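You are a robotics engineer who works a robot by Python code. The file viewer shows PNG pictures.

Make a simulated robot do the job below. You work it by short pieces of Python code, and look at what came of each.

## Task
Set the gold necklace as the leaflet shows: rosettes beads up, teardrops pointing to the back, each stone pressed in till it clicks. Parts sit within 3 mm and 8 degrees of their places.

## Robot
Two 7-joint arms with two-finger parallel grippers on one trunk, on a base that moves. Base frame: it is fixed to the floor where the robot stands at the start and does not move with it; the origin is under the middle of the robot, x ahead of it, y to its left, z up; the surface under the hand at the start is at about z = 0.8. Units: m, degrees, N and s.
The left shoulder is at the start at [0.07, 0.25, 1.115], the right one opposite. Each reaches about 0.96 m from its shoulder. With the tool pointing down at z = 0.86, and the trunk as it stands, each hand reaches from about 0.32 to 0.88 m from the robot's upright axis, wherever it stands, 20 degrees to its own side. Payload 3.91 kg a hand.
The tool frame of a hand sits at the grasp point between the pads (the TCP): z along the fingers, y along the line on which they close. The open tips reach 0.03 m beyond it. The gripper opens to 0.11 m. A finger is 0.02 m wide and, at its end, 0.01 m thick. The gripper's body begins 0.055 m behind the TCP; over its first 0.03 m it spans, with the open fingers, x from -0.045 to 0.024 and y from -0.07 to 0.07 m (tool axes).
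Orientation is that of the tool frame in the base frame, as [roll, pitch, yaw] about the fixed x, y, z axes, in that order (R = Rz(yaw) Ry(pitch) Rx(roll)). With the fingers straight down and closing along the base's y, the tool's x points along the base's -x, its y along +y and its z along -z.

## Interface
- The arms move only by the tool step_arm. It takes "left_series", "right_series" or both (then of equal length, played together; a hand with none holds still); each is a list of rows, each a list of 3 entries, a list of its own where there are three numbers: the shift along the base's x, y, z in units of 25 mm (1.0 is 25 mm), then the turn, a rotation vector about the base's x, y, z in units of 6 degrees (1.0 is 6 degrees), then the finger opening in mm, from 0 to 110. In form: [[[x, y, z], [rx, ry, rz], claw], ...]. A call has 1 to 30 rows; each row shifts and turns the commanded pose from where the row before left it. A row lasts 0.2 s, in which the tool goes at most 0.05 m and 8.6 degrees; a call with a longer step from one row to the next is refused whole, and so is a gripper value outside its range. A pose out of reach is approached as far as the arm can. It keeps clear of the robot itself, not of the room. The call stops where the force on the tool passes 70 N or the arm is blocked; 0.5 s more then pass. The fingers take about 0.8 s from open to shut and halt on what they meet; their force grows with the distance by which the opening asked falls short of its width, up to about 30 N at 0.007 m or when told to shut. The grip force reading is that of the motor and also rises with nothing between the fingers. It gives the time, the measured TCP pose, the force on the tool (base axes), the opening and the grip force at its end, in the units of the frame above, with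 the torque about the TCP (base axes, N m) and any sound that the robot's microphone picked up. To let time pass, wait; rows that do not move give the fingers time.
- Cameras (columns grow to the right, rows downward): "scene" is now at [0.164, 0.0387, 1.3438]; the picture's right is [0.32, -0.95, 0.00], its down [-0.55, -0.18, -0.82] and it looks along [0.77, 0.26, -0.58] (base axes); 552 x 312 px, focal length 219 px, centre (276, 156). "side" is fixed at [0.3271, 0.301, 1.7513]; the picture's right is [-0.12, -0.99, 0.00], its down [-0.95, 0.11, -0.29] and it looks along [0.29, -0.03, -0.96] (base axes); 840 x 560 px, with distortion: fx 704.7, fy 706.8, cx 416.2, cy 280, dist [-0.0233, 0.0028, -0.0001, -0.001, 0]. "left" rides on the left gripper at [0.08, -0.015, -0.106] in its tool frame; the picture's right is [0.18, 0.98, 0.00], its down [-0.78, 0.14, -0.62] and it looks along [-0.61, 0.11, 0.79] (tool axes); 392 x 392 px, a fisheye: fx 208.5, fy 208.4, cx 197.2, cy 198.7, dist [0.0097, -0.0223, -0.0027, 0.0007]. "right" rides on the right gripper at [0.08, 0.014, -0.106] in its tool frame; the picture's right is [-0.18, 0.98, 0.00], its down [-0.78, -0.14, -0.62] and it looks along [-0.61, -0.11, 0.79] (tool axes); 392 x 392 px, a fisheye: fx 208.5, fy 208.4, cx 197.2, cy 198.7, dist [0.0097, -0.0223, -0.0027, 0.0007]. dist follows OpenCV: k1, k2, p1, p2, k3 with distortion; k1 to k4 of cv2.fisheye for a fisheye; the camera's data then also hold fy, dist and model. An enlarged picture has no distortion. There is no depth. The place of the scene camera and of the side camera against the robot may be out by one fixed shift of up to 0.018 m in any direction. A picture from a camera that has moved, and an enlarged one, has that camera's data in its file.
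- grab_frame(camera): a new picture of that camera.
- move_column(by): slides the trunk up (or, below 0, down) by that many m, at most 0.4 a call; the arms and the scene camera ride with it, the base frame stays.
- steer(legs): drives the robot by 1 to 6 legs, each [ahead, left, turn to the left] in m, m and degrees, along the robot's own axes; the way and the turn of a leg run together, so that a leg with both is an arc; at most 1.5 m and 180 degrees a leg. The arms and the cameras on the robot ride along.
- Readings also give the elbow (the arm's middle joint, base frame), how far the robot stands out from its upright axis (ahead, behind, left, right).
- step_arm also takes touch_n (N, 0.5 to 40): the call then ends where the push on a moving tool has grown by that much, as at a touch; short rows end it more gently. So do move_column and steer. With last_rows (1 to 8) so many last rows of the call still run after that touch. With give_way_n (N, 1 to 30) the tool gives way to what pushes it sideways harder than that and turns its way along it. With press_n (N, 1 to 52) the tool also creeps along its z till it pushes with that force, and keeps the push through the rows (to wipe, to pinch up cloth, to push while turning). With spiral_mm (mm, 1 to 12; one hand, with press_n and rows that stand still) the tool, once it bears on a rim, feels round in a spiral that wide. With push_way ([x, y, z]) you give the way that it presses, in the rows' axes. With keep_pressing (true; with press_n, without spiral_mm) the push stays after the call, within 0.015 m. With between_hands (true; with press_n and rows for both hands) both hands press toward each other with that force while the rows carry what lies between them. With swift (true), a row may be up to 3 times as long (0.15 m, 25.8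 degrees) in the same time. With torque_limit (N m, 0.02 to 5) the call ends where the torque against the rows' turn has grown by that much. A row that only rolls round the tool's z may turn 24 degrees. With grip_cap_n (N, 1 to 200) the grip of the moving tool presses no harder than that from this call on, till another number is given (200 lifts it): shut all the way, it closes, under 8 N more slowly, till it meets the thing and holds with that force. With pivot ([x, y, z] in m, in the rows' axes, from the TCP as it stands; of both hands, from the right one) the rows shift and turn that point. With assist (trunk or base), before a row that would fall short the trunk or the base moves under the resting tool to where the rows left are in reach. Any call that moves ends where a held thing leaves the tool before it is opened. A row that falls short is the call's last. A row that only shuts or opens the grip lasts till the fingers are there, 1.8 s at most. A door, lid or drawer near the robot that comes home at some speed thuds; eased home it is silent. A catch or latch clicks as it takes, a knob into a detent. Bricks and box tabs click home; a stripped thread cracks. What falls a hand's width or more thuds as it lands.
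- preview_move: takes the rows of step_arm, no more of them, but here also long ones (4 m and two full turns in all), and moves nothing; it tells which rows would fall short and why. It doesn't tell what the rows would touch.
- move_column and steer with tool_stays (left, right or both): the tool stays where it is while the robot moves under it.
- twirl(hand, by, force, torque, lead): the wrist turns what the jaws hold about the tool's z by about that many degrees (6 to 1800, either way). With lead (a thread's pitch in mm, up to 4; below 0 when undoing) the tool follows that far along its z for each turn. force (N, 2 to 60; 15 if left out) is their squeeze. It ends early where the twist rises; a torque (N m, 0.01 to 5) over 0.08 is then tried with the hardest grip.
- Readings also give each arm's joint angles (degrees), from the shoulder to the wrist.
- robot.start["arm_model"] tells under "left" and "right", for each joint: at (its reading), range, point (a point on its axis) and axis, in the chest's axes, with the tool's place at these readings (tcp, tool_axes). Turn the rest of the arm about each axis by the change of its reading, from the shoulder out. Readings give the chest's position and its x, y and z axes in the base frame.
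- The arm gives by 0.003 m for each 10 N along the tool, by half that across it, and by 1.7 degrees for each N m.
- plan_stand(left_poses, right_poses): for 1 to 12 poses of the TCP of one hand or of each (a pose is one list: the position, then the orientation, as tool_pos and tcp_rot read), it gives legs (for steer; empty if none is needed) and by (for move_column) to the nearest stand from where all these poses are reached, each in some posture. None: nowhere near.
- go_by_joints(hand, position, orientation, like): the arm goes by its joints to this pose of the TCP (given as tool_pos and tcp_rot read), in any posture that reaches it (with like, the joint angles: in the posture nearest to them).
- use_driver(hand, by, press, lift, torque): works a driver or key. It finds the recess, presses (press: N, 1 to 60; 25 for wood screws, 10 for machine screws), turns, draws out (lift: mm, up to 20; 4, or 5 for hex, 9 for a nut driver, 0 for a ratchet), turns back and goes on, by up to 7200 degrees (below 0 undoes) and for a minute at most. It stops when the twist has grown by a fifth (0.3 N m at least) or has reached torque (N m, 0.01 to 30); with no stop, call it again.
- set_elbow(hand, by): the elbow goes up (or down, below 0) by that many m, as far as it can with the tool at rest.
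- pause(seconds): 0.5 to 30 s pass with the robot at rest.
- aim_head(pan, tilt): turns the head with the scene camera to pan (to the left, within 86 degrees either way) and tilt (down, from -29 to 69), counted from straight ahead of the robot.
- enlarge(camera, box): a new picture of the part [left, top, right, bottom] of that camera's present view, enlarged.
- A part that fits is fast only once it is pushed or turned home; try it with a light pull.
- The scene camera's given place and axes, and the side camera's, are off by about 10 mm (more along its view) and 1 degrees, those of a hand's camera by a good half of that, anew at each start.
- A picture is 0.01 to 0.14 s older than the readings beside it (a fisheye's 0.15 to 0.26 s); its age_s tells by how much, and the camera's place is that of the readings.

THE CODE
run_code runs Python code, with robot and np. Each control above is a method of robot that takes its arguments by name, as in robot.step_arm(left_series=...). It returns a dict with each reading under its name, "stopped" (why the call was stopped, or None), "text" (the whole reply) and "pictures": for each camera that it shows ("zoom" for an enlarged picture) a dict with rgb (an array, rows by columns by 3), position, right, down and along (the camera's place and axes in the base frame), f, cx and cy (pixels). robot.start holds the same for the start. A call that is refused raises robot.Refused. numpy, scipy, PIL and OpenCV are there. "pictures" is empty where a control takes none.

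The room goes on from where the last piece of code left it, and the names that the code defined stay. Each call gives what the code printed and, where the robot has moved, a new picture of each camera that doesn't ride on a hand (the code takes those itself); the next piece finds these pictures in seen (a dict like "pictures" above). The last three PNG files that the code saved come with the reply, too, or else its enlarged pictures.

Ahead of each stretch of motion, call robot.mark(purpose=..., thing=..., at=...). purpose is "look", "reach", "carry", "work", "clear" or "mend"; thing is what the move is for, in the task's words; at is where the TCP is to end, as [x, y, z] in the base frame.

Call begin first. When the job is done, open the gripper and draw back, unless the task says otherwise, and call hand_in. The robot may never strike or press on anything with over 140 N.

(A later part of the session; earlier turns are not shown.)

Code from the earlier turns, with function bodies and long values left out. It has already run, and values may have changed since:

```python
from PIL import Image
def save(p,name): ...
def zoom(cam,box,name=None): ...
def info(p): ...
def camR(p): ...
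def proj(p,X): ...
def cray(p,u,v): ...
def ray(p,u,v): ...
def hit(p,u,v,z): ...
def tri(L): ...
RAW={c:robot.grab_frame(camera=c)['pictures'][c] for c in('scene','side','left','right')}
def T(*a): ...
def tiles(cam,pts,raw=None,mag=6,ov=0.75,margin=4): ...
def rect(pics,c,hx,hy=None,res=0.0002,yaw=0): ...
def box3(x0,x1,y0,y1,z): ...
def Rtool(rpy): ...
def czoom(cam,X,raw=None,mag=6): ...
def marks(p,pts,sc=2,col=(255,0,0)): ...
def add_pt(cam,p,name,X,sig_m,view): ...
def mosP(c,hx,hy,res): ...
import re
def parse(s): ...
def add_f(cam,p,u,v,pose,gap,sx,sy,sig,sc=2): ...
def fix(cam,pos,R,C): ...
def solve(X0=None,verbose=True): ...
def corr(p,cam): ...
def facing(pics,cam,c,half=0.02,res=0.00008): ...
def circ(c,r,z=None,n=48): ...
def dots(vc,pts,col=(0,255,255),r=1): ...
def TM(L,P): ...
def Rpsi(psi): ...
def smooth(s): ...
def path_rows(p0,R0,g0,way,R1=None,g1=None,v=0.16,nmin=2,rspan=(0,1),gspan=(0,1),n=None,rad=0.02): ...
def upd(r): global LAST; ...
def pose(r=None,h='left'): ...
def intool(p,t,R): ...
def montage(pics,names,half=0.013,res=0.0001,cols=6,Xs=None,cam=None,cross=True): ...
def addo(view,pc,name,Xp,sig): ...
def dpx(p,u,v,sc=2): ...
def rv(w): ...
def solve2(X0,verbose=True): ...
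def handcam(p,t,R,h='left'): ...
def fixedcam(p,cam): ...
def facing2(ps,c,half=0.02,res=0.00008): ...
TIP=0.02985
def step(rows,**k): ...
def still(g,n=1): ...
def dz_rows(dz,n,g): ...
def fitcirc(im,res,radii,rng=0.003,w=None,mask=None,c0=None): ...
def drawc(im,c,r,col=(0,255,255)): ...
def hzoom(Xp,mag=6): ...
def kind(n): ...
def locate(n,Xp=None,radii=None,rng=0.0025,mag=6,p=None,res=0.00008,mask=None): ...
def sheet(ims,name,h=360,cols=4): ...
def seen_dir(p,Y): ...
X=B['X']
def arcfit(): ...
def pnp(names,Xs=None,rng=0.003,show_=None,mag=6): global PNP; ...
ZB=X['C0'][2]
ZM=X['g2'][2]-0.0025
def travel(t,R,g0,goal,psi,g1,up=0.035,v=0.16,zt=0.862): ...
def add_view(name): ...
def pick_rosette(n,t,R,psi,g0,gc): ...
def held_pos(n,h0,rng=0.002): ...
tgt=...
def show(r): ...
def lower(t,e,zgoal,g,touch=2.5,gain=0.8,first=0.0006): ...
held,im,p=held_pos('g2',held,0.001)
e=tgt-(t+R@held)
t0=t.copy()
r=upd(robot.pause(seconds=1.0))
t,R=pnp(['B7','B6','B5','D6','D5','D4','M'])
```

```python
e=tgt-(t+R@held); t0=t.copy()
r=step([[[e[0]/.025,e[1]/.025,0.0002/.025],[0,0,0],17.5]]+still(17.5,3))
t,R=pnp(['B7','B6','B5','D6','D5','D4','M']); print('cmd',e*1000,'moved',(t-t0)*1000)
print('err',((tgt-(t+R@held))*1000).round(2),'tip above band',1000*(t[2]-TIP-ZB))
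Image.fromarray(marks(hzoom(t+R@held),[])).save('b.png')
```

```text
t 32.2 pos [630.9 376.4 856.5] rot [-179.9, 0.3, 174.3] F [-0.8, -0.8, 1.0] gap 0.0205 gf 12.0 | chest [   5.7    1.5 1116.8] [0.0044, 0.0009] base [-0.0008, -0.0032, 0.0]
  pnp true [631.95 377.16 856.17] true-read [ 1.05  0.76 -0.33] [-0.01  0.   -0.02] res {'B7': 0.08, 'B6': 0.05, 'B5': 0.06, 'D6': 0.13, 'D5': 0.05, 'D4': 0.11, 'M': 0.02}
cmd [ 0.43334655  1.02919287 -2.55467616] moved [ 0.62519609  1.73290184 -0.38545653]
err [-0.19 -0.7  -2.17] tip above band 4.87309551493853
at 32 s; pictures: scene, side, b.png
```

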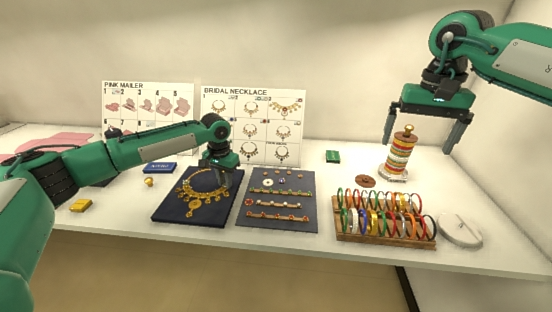

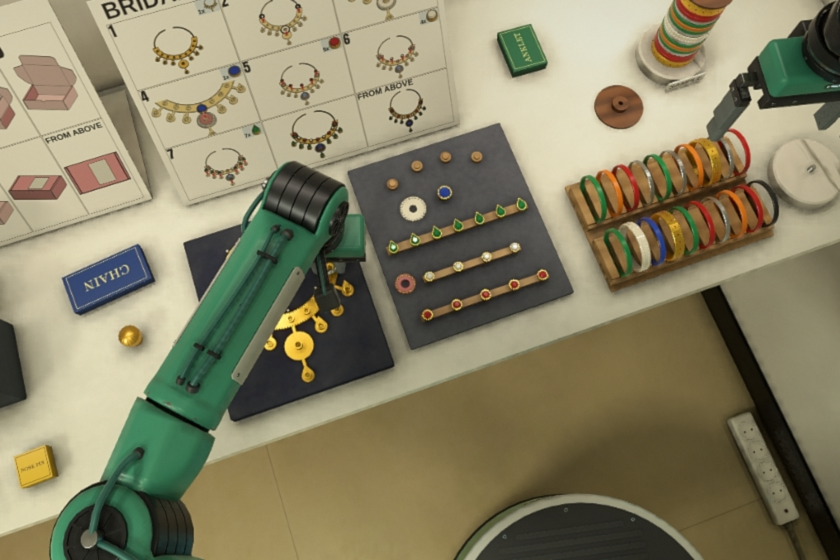

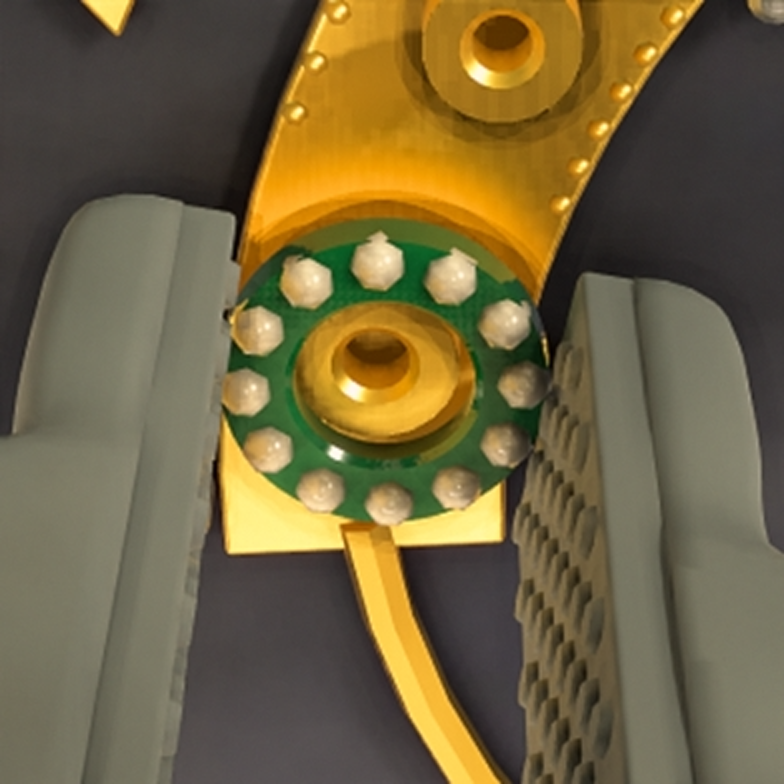

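```python
r=lower(t,tgt-(t+R@held),ZB+TIP+0.0001,17.5,touch=3,gain=0.6,first=0.0003)
t,R=pnp(['B7','B6','B5','D6','D5','D4','M'])
print('err',((tgt-(t+R@held))*1000).round(2),'tip above band',1000*(t[2]-TIP-ZB))
Image.fromarray(marks(hzoom(t+R@held),[])).save('b.png')
```

```text
t 33.4 pos [631.6 375.2 852.8] rot [-179.9, 0.3, 174.3] F [-1.6, -0.4, -0.4] gap 0.0205 gf 12.2 | chest [   5.7    1.5 1116.8] [0.0044, 0.0009] base [-0.0008, -0.0032, 0.0]
  pnp true [631.97 376.57 853.02] true-read [0.37 1.37 0.22] [-0.01  0.   -0.  ] res {'B7': 0.08, 'B6': 0.03, 'B5': 0.04, 'D6': 0.13, 'D5': 0.03, 'D4': 0.14, 'M': 0.03}
err [-0.21 -0.11  0.98] tip above band 1.7232231110666518
at 33 s; pictures: scene, side, b.png
```

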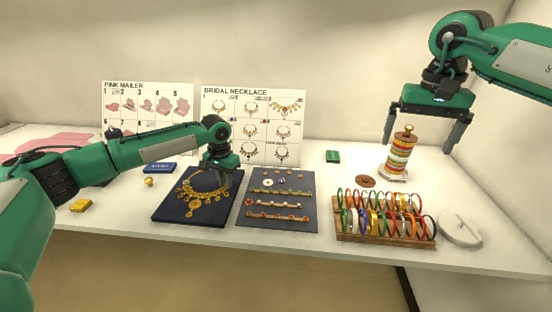

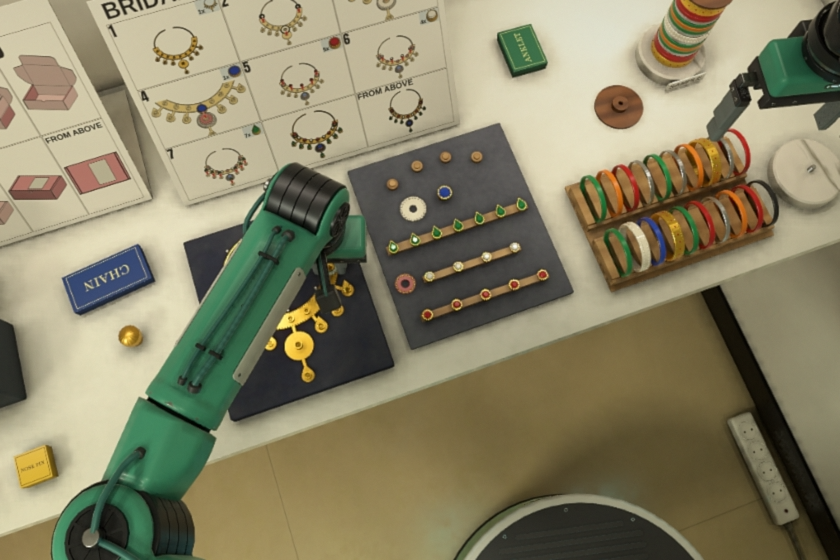

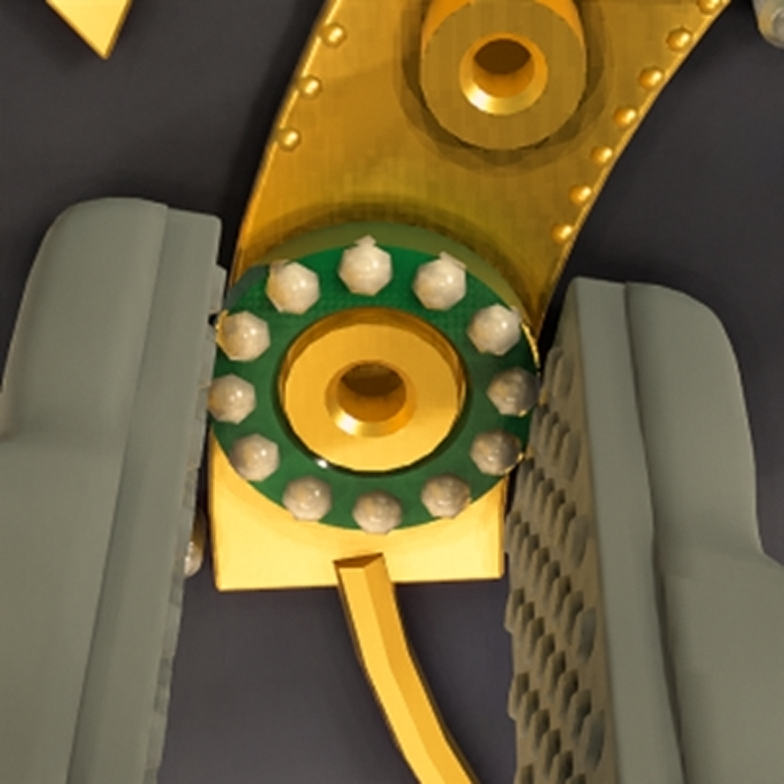

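```python
robot.mark(purpose='clear',thing='second green rosette',at=t.tolist())
r=step(still(26.5,1))
YAW=12.3
goal=np.r_[X['white'][:2],ZM+TIP+0.007]
robot.mark(purpose='reach',thing='white rosette',at=(goal-[0,0,.007]).tolist())
rows=travel(t-[0,0,.001],R,26.5,goal,YAW,44,v=0.13)+still(44,2); print(len(rows))
r=step(rows); print(goal*1000)
t,R=pnp(['white','red','Q0','Q1','R0','sapph'])
p=hzoom(t+R@[0,0,TIP+.003],3); Image.fromarray(marks(p,[])).save('b.png'); sheet(PNP['ims'],'c.png',h=260,cols=3)
p=czoom('side',X['B7'],RAW['side']); save(p,'a.png')
```

```text
t 34.3 pos [632.  375.2 853.1] rot [-179.8, 0.2, 174.3] F [0.0, 0.5, 0.4] gap 0.0267 gf 0.0 | chest [   5.7    1.5 1116.8] [0.0044, 0.0009] base [-0.0008, -0.0032, 0.0]
11
t 37.7 pos [710.  251.8 843.8] rot [179.7, -0.3, -167.6] F [-0.5, -0.3, -0.2] gap 0.0433 gf 0.0 | chest [5.2000e+00 4.0000e-01 1.1177e+03] [0.0047, 0.0004] base [-0.0008, -0.0032, 0.0]
[709.43357508 252.31018049 843.86372604]
  pnp true [711.21 252.1  843.59] true-read [ 1.21  0.3  -0.21] [-0.    0.02 -0.01] res {'white': 0.03, 'red': 0.2, 'Q0': 0.04, 'Q1': 0.13, 'R0': 0.07, 'sapph': 0.12}
at 38 s; pictures: scene, side, b.png, c.png, a.png
```

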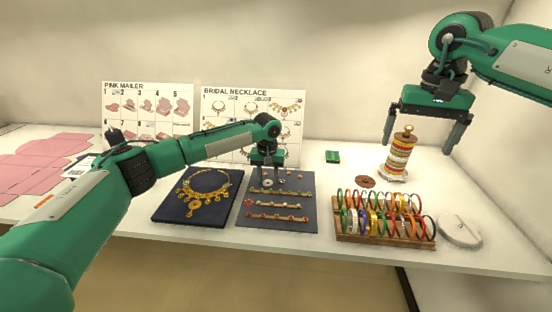

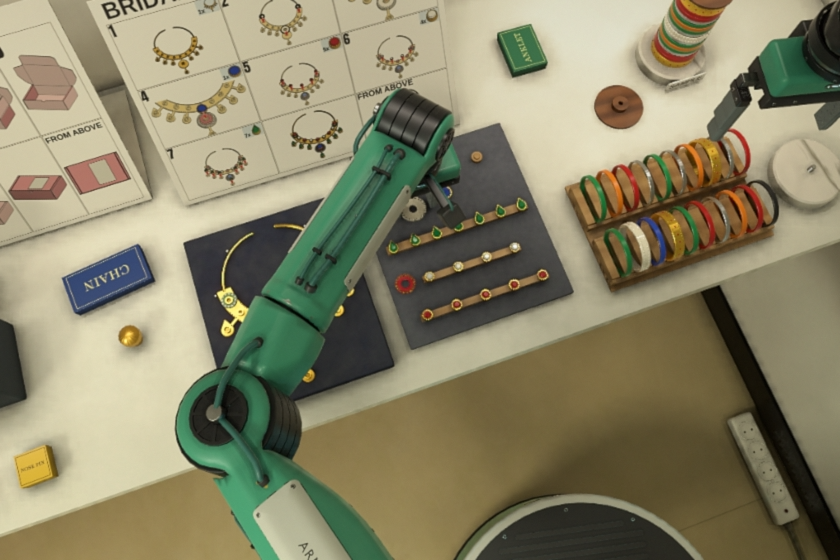

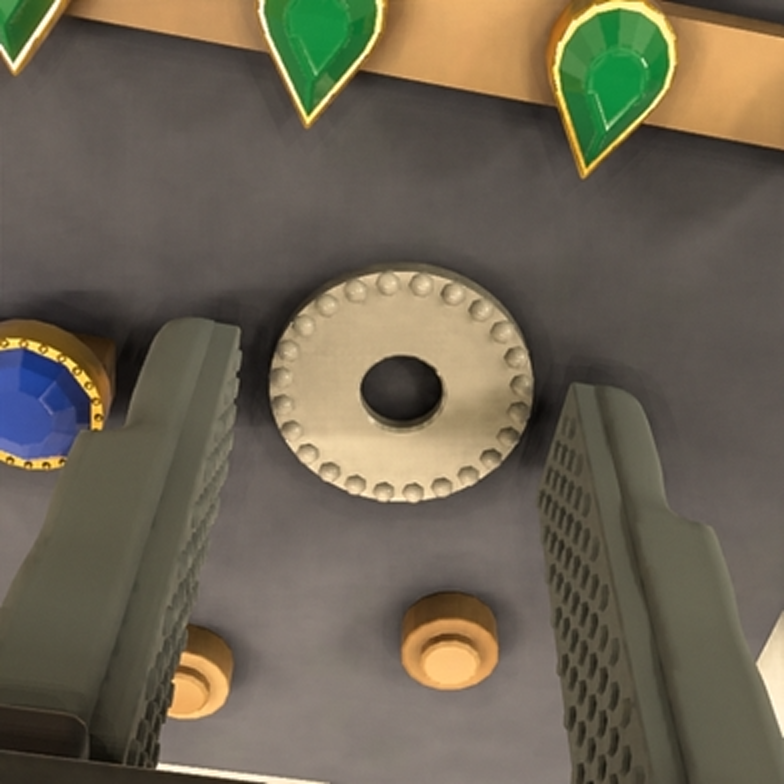

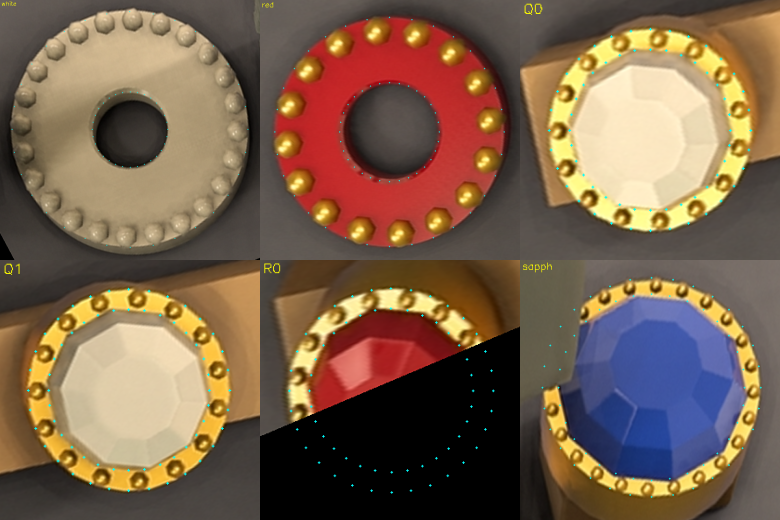

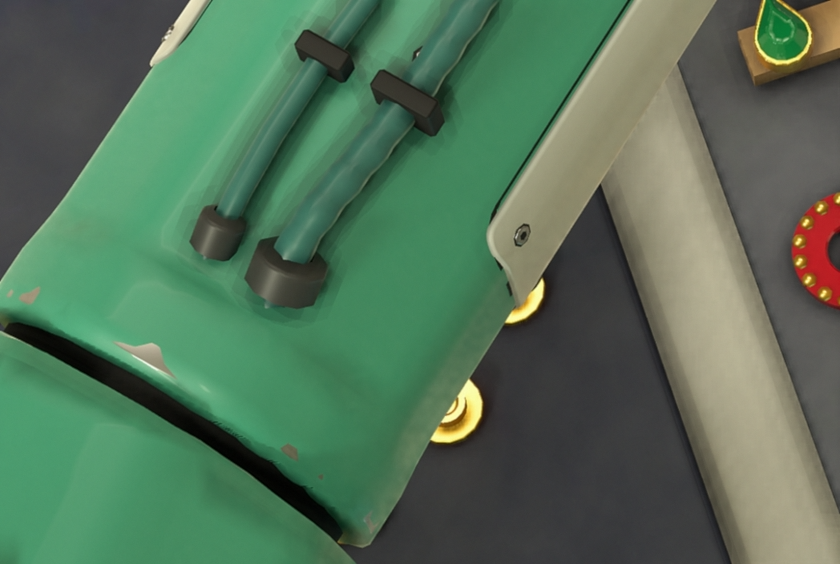

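```python
PNP['obs']=[o for o in PNP['obs'] if o[0]!='R0']; add_view('left6')
r=pick_rosette('white',t,R,YAW,44,33.5)
t,R=pnp(['white','red','Q0','Q1']); print('tip above mat',1000*(t[2]-TIP-ZM),'in tool',((X['white']-t)@R*1000).round(2))
hz=((X['white']-t)@R)
if t[2]-TIP-ZM<0.0013:
  r=step(still(33.5,1))
  if 0.034<r['left_finger_gap']<0.0385 and r['left_finger_force']>4:
    held=np.array([hz[0],0,hz[2]]); psi=YAW; tgt=X['M']
    goal=np.r_[tgt[:2]-(Rpsi(psi)@held)[:2],tgt[2]+TIP+0.004]
    robot.mark(purpose='carry',thing='white rosette',at=[goal[0],goal[1],float(ZB+TIP)])
    rows=travel(t,R,33.5,goal,psi,33.5,v=0.13)+still(33.5,3); r=step(rows); print(goal*1000,len(rows))
    t,R=pnp(['D3','B4','B3','B5','D1','D5'])
    held,im,p=held_pos('white',held); print('err',((tgt-(t+R@held))*1000).round(2))
    sheet([im,marks(hzoom(t+R@held,3),[])],'b.png',h=600); sheet(PNP['ims'],'c.png',h=200,cols=6)
```

```text
t 39.5 pos [707.2 252.5 838.1] rot [-180.0, 0.1, -167.5] F [-0.4, -0.4, 0.5] gap 0.0433 gf 0.4 | chest [5.1000e+00 4.0000e-01 1.1176e+03] [0.0046, 0.0004] base [-0.0008, -0.0032, 0.0]
   >> ["stopped in row 7 (left hand): the force on the tool changed by as much as was asked; the commanded pose now lies on the row's line, as far along as the tool got"]
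  pnp true [707.11 252.21 837.93] true-read [-0.09 -0.29 -0.17] [-0.02 -0.01 -0.08] res {'white': 0.01, 'red': 0.23, 'Q0': 0.09, 'Q1': 0.1}
tip above mat 1.0658507372490744 in tool [-2.24 -0.39 28.23]
t 40.4 pos [707.4 252.7 838.5] rot [179.9, 0.0, -167.5] F [-0.8, -0.5, -0.2] gap 0.0359 gf 9.1 | chest [5.2000e+00 4.0000e-01 1.1177e+03] [0.0047, 0.0004] base [-0.0008, -0.0032, 0.0]
t 43.7 pos [525.9 428.  860.7] rot [-179.9, 0.0, -167.4] F [0.2, 0.5, -0.6] gap 0.0359 gf 8.6 | chest [   5.8    1.4 1119. ] [0.0039, 0.0011] base [-0.0008, -0.0032, 0.0]
[526.53754683 426.60191767 862.48777315] 16
  pnp true [526.29 427.63 860.68] true-read [ 0.39 -0.37 -0.02] [-0.02 -0.01 -0.06] res {'D3': 0.14, 'B4': 0.1, 'B3': 0.09, 'B5': 0.87, 'D1': 0.06, 'D5': 0.08}
  held [-2.43 -0.05 28.23] 3.71
err [ 0.03 -0.97 -3.81]
at 44 s; pictures: scene, side, b.png, c.png
```

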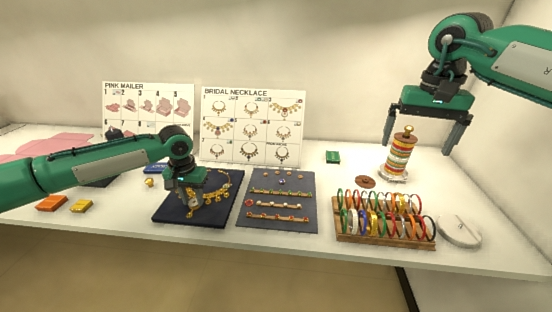

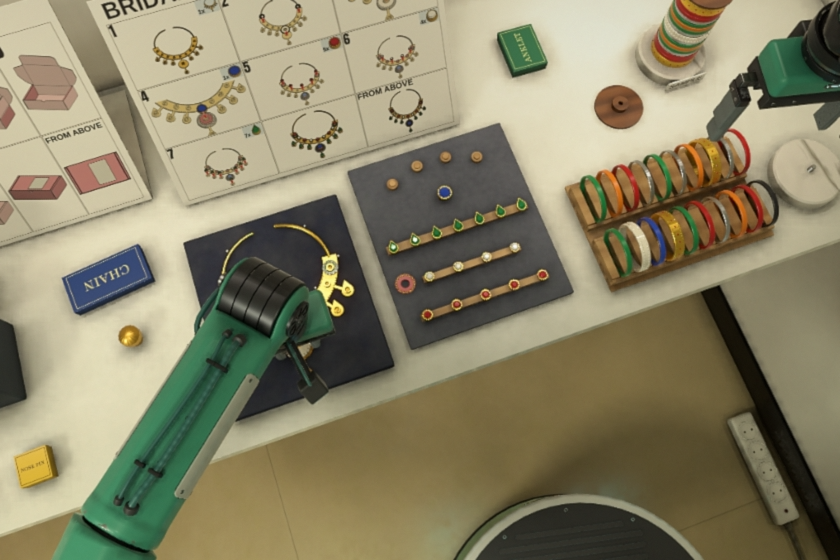

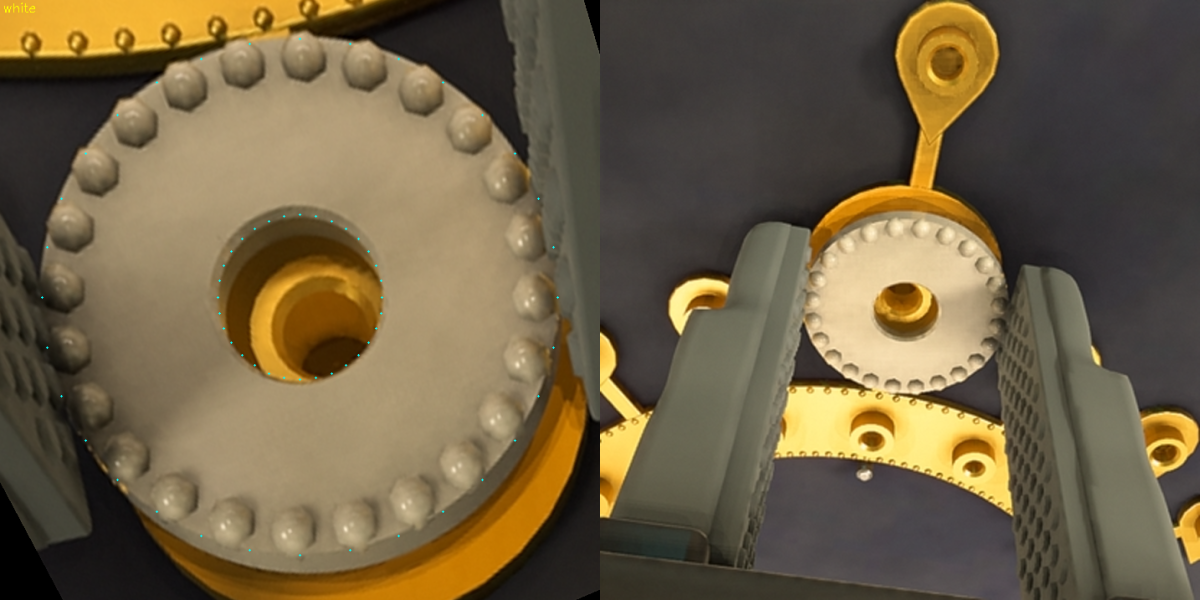

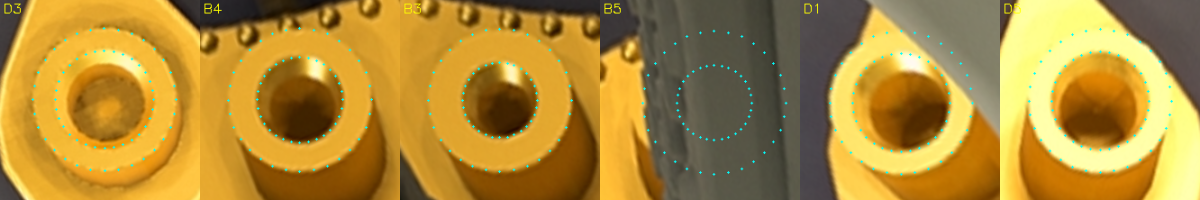

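```python
PNP['obs']=[o for o in PNP['obs'] if o[0]!='B5']; add_view('left7')
REF=['D3','B4','B3','D5']
def nudge(t,e,g,dz=0,gain=1.0,ns=3):
    return step([[[gain*e[0]/.025,gain*e[1]/.025,dz/.025],[0,0,0],g]]+still(g,ns))
e=tgt-(t+R@held); t0=t.copy()
r=nudge(t,e,33.5,-0.0005,0.9)
t,R=pnp(REF); print('moved',(t-t0)*1000,'err',((tgt-(t+R@held))*1000).round(2))
Image.fromarray(marks(hzoom(t+R@held),[])).save('b.png')
```

```text
t 44.6 pos [526.2 427.6 860.5] rot [-179.9, 0.1, -167.4] F [-0.3, 0.0, -1.3] gap 0.0359 gf 8.8 | chest [   5.8    1.4 1119. ] [0.0039, 0.0011] base [-0.0008, -0.0032, 0.0]
  pnp true [526.51 427.6  860.76] true-read [0.31 0.   0.26] [-0.03  0.01 -0.06] res {'D3': 0.24, 'B4': 0.06, 'B3': 0.04, 'D5': 0.07}
moved [ 0.21153622 -0.02580707  0.08011647] err [-0.22 -0.95 -3.9 ]
at 45 s; pictures: scene, side, b.png
```

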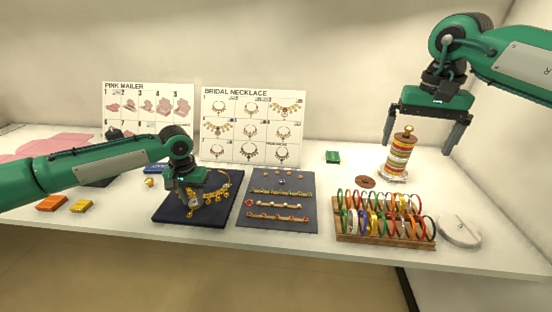

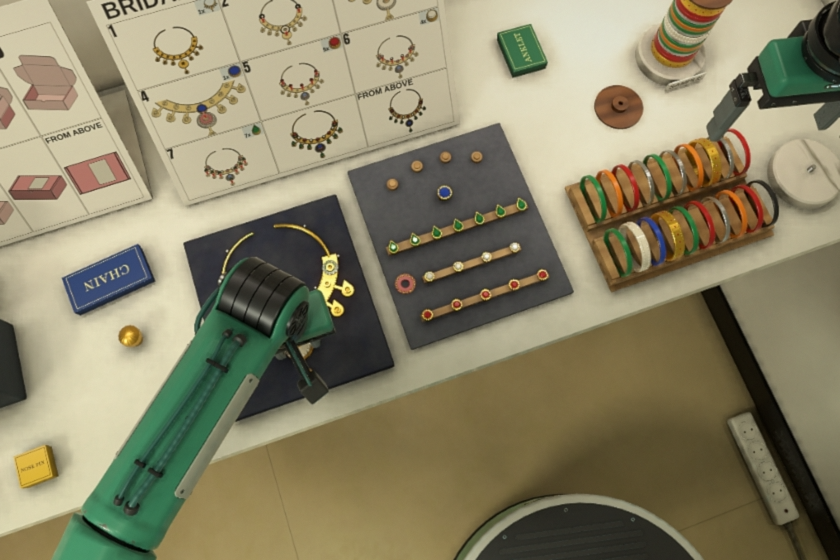

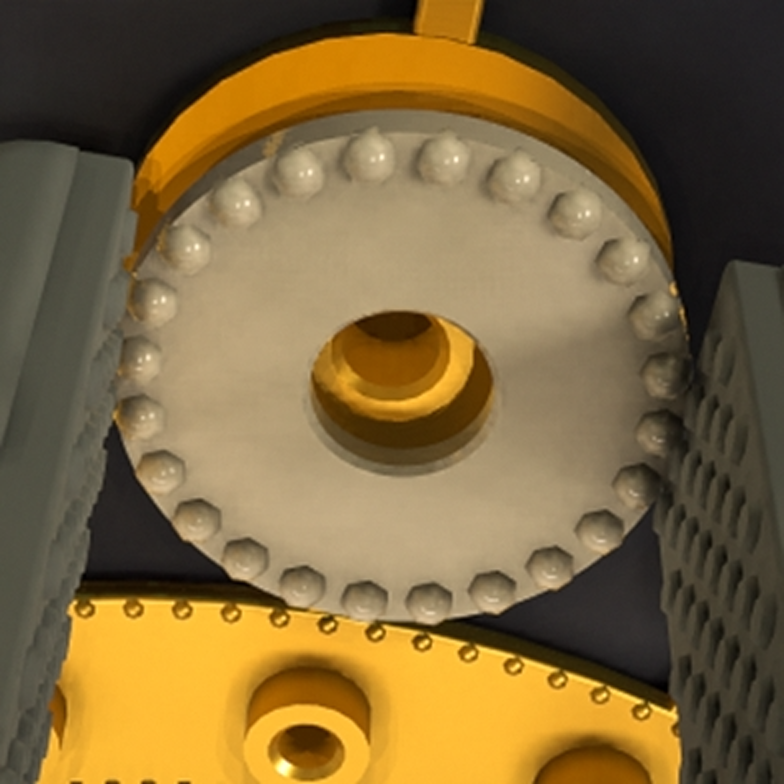

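```python
rows=[[[-0.00015/.025,-0.0005/.025,-0.0002/.025],[0,0,0],33.5]]+dz_rows(-0.0016,2,33.5)+dz_rows(ZB+TIP+0.0005-(t[2]-0.0018),4,33.5)+still(33.5,1)
r=step(rows,touch_n=3)
t,R=pnp(REF); print('err',((tgt-(t+R@held))*1000).round(2),'tip above band',1000*(t[2]-TIP-ZB))
Image.fromarray(marks(hzoom(t+R@held,4),[])).save('b.png')
```

```text
t 46.4 pos [527.  424.6 853.1] rot [180.0, 0.1, -167.4] F [-0.3, 0.2, 0.7] gap 0.0359 gf 8.7 | chest [   5.8    1.3 1119.1] [0.0039, 0.0011] base [-0.0008, -0.0032, 0.0]
  pnp true [526.59 426.32 852.94] true-read [-0.41  1.72 -0.16] [-0.03  0.01 -0.05] res {'D3': 0.22, 'B4': 0.04, 'B3': 0.06, 'D5': 0.08}
err [-0.3   0.28  3.93] tip above band 1.6389267458081225
at 46 s; pictures: scene, side, b.png
```

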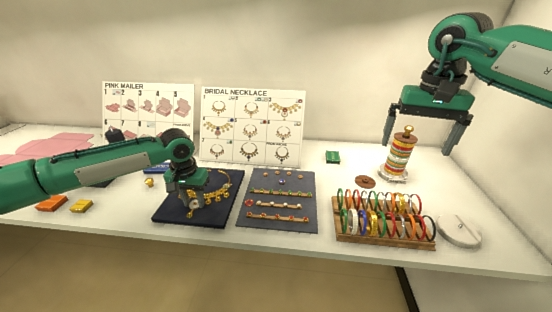

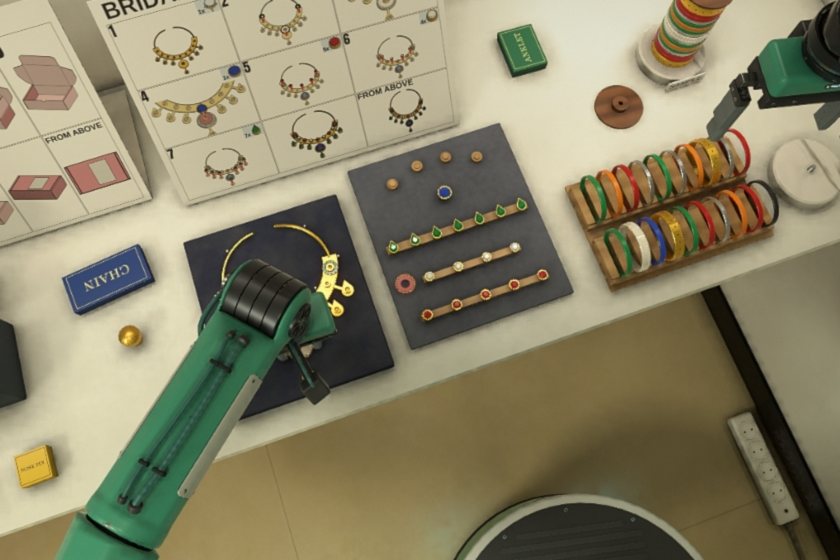

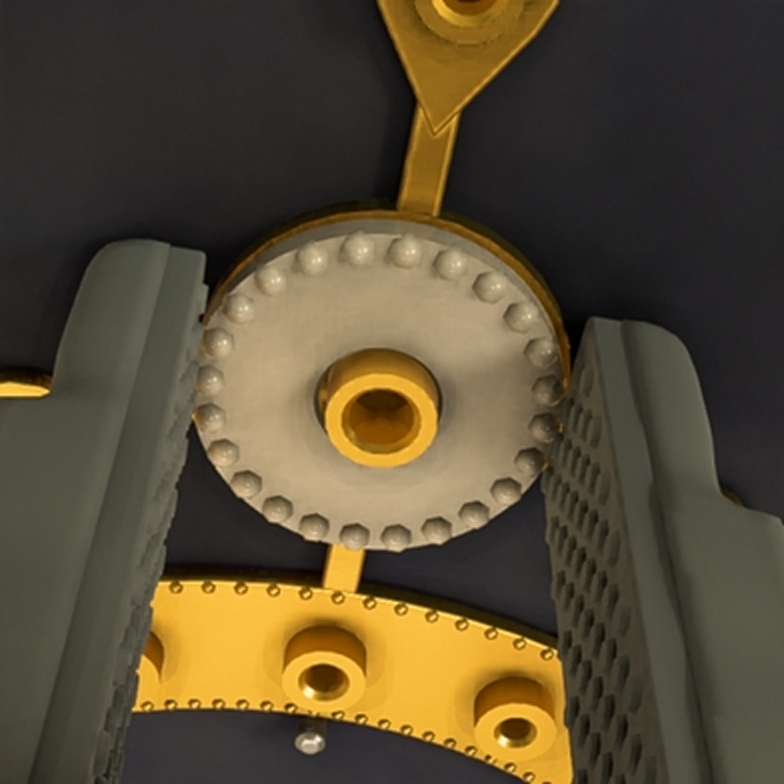

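```python
def Rcmd_fix(): pass
robot.mark(purpose='clear',thing='white rosette',at=t.tolist())
r=step(still(41,1))
goal=np.r_[X['red'][:2],ZM+TIP+0.007]
robot.mark(purpose='reach',thing='red rosette',at=(goal-[0,0,.007]).tolist())
rows=travel(t,R,41,goal,55,35,v=0.12)+still(35,3); print(len(rows))
r=step(rows); print(goal*1000)
t,R=pnp(['red','Q0','Q1','R0','R1'])
p=hzoom(t+R@[0,0,TIP+.003],3); Image.fromarray(marks(p,[])).save('b.png'); sheet(PNP['ims'],'c.png',h=200,cols=6)
```

```text
t 47.0 pos [525.7 425.3 851.3] rot [-179.9, 0.0, -167.4] F [0.3, 0.0, 0.0] gap 0.0406 gf 0.0 | chest [   5.8    1.3 1119. ] [0.0039, 0.0011] base [-0.0008, -0.0032, 0.0]
15
t 50.1 pos [599.  275.  844.3] rot [179.9, 0.0, -125.4] F [-0.5, -0.8, 0.5] gap 0.035 gf 0.1 | chest [   4.9    1.2 1118.3] [0.0044, 0.0006] base [-0.0008, -0.0032, 0.0]
[600.44978401 276.93044623 843.86372604]
  pnp true [598.95 275.33 844.26] true-read [-0.05  0.33 -0.04] [ 0.03 -0.   -0.13] res {'red': 0.25, 'Q0': 0.19, 'Q1': 0.13, 'R0': 0.04, 'R1': 0.04}
at 50 s; pictures: scene, side, b.png, c.png
```

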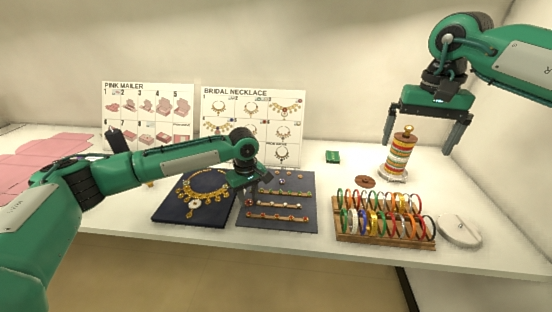

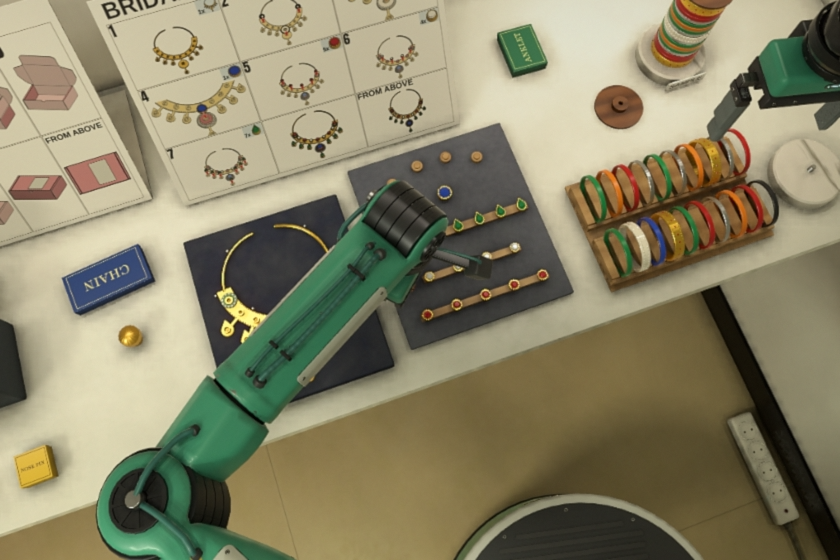

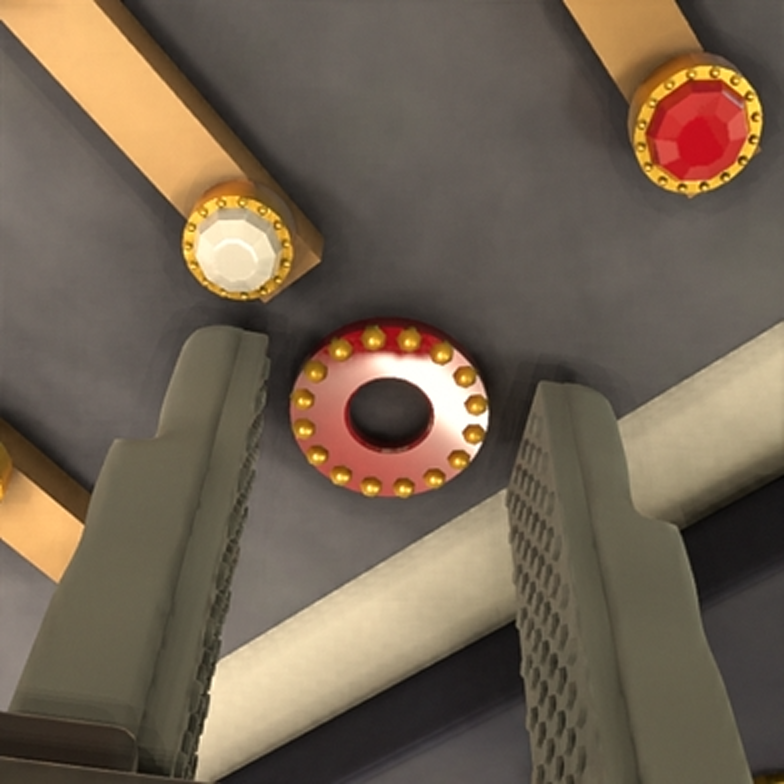

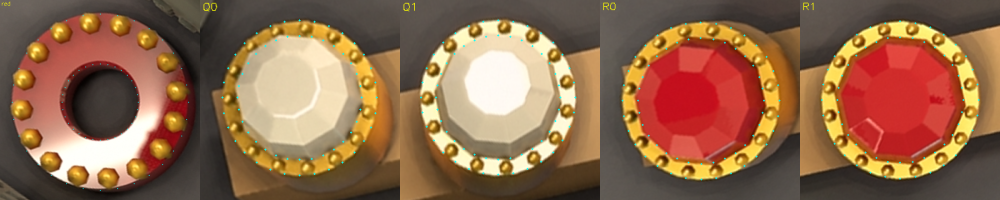

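```python
add_view('left8')
B=solve2(X,verbose=True); X=B['X']; ax,AQ,ae=arcfit(); print(ax[:3],np.degrees(ax[3:]),np.abs(ae).max())
for i in range(9): X['B%d'%i]=np.r_[AQ[i],X['B%d'%i][2]]
ZB=X['C0'][2]; ZM=X['red'][2]-0.0025
print({n:(X[n]*1000).round(1).tolist() for n in('red','white','g1','g2','M','B4','D3','C0','sapph','R0','Q0','E0')})
t,R=B['tc']['left8']
r=pick_rosette('red',t,R,55,35,24.5)
t,R=pnp(['red','Q0','Q1','R0','R1']); print('tip above mat',1000*(t[2]-TIP-ZM),'in tool',((X['red']-t)@R*1000).round(2))
hz=((X['red']-t)@R)
if t[2]-TIP-ZM<0.0014:
  r=step(still(24.5,1))
  if 0.025<r['left_finger_gap']<0.0295 and r['left_finger_force']>4:
    held=np.array([hz[0],0,hz[2]]); psi=55; tgt=X['M']
    goal=np.r_[tgt[:2]-(Rpsi(psi)@held)[:2],tgt[2]+TIP+0.004]
    robot.mark(purpose='carry',thing='red rosette',at=[goal[0],goal[1],float(ZB+TIP+0.004)])
    rows=travel(t,R,24.5,goal,psi,24.5,v=0.11)+still(24.5,3); r=step(rows); print(goal*1000,len(rows))
    t,R=pnp(['D3','D4','D5','B3','B2','D2'])
    held,im,p=held_pos('red',held); print('err',((tgt-(t+R@held))*1000).round(2))
    sheet([im,marks(hzoom(t+R@held,3),[])],'b.png',h=600); sheet(PNP['ims'],'c.png',h=200,cols=6)
```

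```text
scene rot [-0.63  0.5   0.22] pos [ 5.3 13.9  2.4] sd [0.12 0.11 0.08] [1.4 1.6 1.2]
side rot [-0.13 -0.45 -0.21] pos [-0.4 10.7  7.4] sd [0.2  0.19 0.1 ] [3.1 3.4 1.6]
left rot [0.45 0.26 0.25] pos [2.4 2.8 2.1] sd [0.11 0.09 0.07] [0.4 0.3 0.7]
right rot [ 0.21  0.02 -0.36] pos [-2.2 -4.1 11.8] sd [0.12 0.1  0.08] [0.4 0.3 0.7]
finger [ 9.91  0.71 29.85] res [0.21 0.29 0.19 0.33 0.13 0.18 0.13 0.15 0.31 0.87 0.4  0.7  0.23 0.08
 0.78 1.13 1.02 0.34]
scene0 58 rms 0.22 max 0.53 dv [ 0.02 -0.01 -0.01] [-0.4 -0.1  0.1]
side0 53 rms 0.19 max 0.37 dv [-0. -0. -0.] [-0.   0.  -0.1]
left0 43 rms 0.25 max 0.52 dv [ 0.   -0.01  0.07] [-0.7  1.   0.8]
right0 53 rms 0.2 max 0.42 dv [ 0.01 -0.   -0.01] [ 0.   0.3 -0.3]
left1 16 rms 0.09 max 0.16 dv [ 0.   -0.01 -0.02] [ 0.5 -0.1  0.5]
scene1 15 rms 0.29 max 0.51 dv [-0.02  0.    0.02] [ 0.4  0.1 -0.2]
left2 11 rms 0.03 max 0.06 dv [-0.01 -0.    0.02] [ 0.2 -0.9 -0.3]
left3 5 rms 0.02 max 0.03 dv [-0. -0. -0.] [-0.6  0.2  0.2]
left4 5 rms 0.06 max 0.09 dv [0.   0.01 0.01] [-0.1 -0.5 -0.5]
left5 7 rms 0.03 max 0.04 dv [-0.    0.   -0.01] [-1.  -0.4 -0.3]
left6 5 rms 0.02 max 0.03 dv [ 0.   -0.    0.02] [ 1.3  0.4 -0. ]
left7 5 rms 0.03 max 0.04 dv [-0.   -0.   -0.02] [ 0.4 -0.4  0.1]
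left8 5 rms 0.05 max 0.09 dv [ 0.01 -0.   -0.04] [0.  0.4 0.1]
[0.63946867 0.45131014 0.07513928] [192.30962563  17.97614393] 0.08001126365764222
{'red': [600.4, 277.0, 809.8], 'white': [709.6, 252.4, 809.9], 'g1': [734.3, 123.5, 809.8], 'g2': [643.7, 88.0, 809.9], 'M': [528.9, 427.2, 828.5], 'B4': [566.1, 435.3, 825.6], 'D3': [487.9, 418.2, 825.8], 'C0': [615.2, 532.6, 821.5], 'sapph': [725.0, 205.3, 819.8], 'R0': [550.5, 252.4, 820.4], 'Q0': [603.9, 242.8, 820.1], 'E0': [662.5, 289.7, 819.8]}
t 51.6 pos [601.4 278.7 838.2] rot [-179.8, -0.2, -124.9] F [0.6, -0.4, 0.4] gap 0.035 gf 0.0 | chest [4.9000e+00 1.1000e+00 1.1183e+03] [0.0043, 0.0006] base [-0.0008, -0.0032, 0.0]
   >> ["stopped in row 5 (left hand): the force on the tool changed by as much as was asked; the commanded pose now lies on the row's line, as far along as the tool got"]
  pnp true [601.1  278.57 838.23] true-read [-0.3  -0.13  0.03] [-0.02  0.02 -0.02] res {'red': 0.22, 'Q0': 0.03, 'Q1': 0.02, 'R0': 0.13, 'R1': 0.01}
tip above mat 1.1012267176457868 in tool [ 1.56 -0.27 28.46]
t 52.1 pos [601.6 278.3 838.2] rot [-179.9, -0.3, -124.9] F [0.9, 0.1, 1.0] gap 0.0275 gf 9.7 | chest [   4.8    1.3 1118.3] [0.0043, 0.0007] base [-0.0008, -0.0032, 0.0]
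t 55.0 pos [530.  428.8 862.5] rot [-180.0, 0.1, -124.9] F [0.4, -0.8, 0.0] gap 0.0275 gf 10.0 | chest [4.2000e+00 1.0000e+00 1.1184e+03] [0.004, 0.0011] base [-0.0008, -0.0032, 0.0]
[529.7766204  428.43680951 862.37087088] 14
  pnp true [530.4  428.71 861.74] true-read [ 0.4  -0.09 -0.76] [ 0.03  0.01 -0.02] res {'D3': 0.08, 'D4': 0.02, 'D5': 0.06, 'B3': 0.01, 'B2': 0.01, 'D2': 0.05}
  held [ 1.2   0.17 28.46] 4.4
err [-0.72 -0.72 -4.76]
at 55 s; pictures: scene, side, b.png, c.png
```

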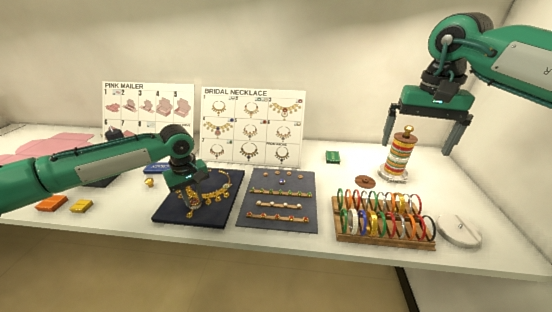

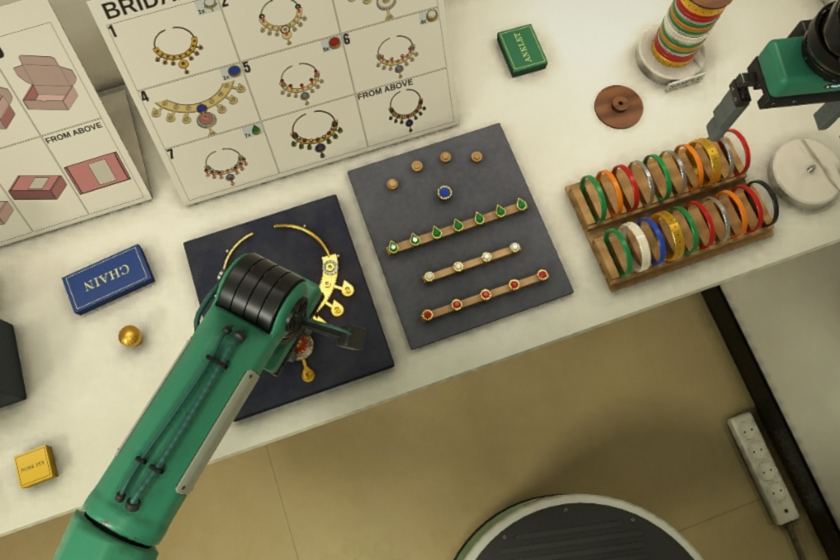

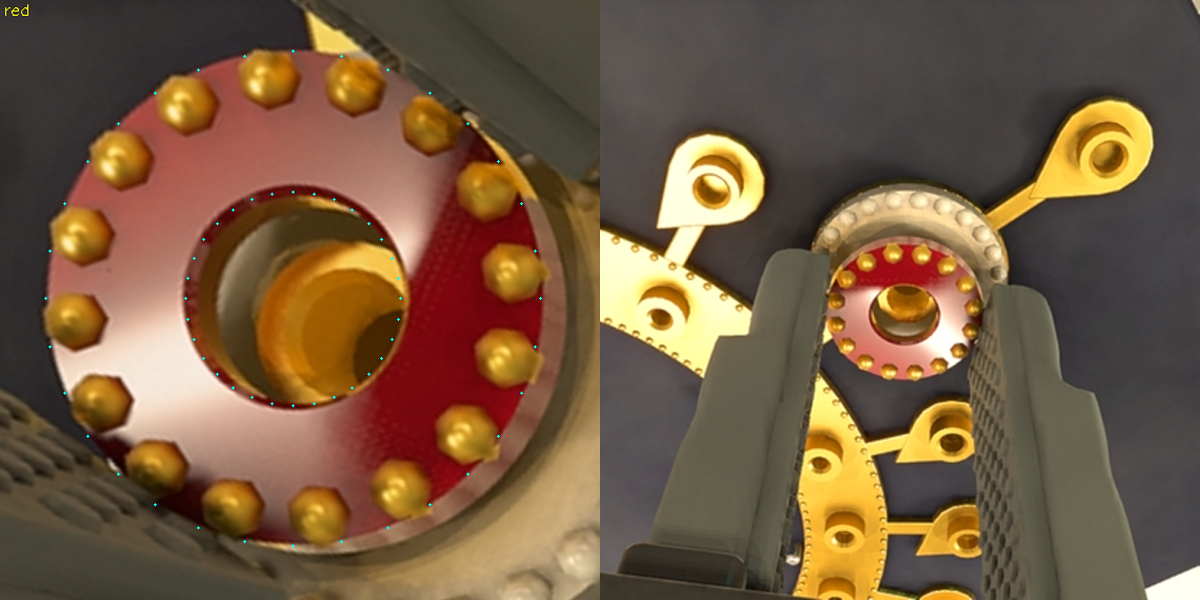

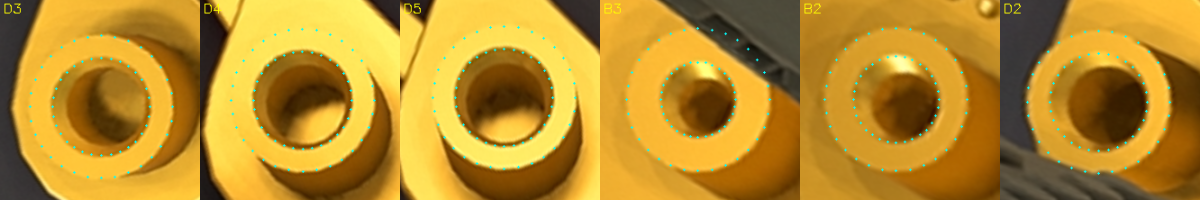

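```python
add_view('left9')
CMD=dict(xy=np.zeros(2)); LOG=[]
def step(rows,**k):
    r=upd(robot.step_arm(left_series=rows,**k)); show(r)
    extra=[l for l in r['text'].split('\n') if not re.match(r'(time_s|left_|right_|left joints|right joints|trunk|robot x|stands|chest|head pan)',l)]
    if extra: print('   >>',[x[:260] for x in extra])
    CMD['xy']=CMD['xy']+0.025*np.sum([x[0][:2] for x in rows],0)
    return r
def log(tag,t): 
    d=(t[:2]-CMD['xy'])*1000; LOG.append((tag,t.copy(),d)); print('  true-cmd',tag,d.round(2))
CMD['xy']=t[:2].copy(); log('M hover',t)
e=tgt-(t+R@held)
rows=[[[e[0]/.025,e[1]/.025,-0.0006/.025],[0,0,0],24.5]]+dz_rows(-0.0016,2,24.5)+dz_rows(0.8558-(t[2]-0.0022),3,24.5)+still(24.5,1)
r=step(rows,touch_n=3)
t,R=pnp(['D3','D4','D5','B2','D2']); log('M down',t); print('err',((tgt-(t+R@held))*1000).round(2),'tip above band',1000*(t[2]-TIP-ZB))
Image.fromarray(marks(hzoom(t+R@held,4),[])).save('b.png')
```

```text
true-cmd M hover [0. 0.]
t 56.6 pos [529.4 427.2 856.6] rot [179.9, 0.1, -124.9] F [0.2, 0.2, -0.1] gap 0.0275 gf 10.3 | chest [4.2000e+00 1.1000e+00 1.1184e+03] [0.0039, 0.0011] base [-0.0008, -0.0032, 0.0]
  pnp true [529.92 428.44 856.15] true-read [ 0.52  1.24 -0.45] [ 0.01  0.   -0.01] res {'D3': 0.05, 'D4': 0.01, 'D5': 0.03, 'B2': 0.01, 'D2': 0.02}
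  true-cmd M down [0.23 0.45]
err [-0.19 -0.47  0.83] tip above band 4.841077636191238
at 57 s; pictures: scene, side, b.png
```

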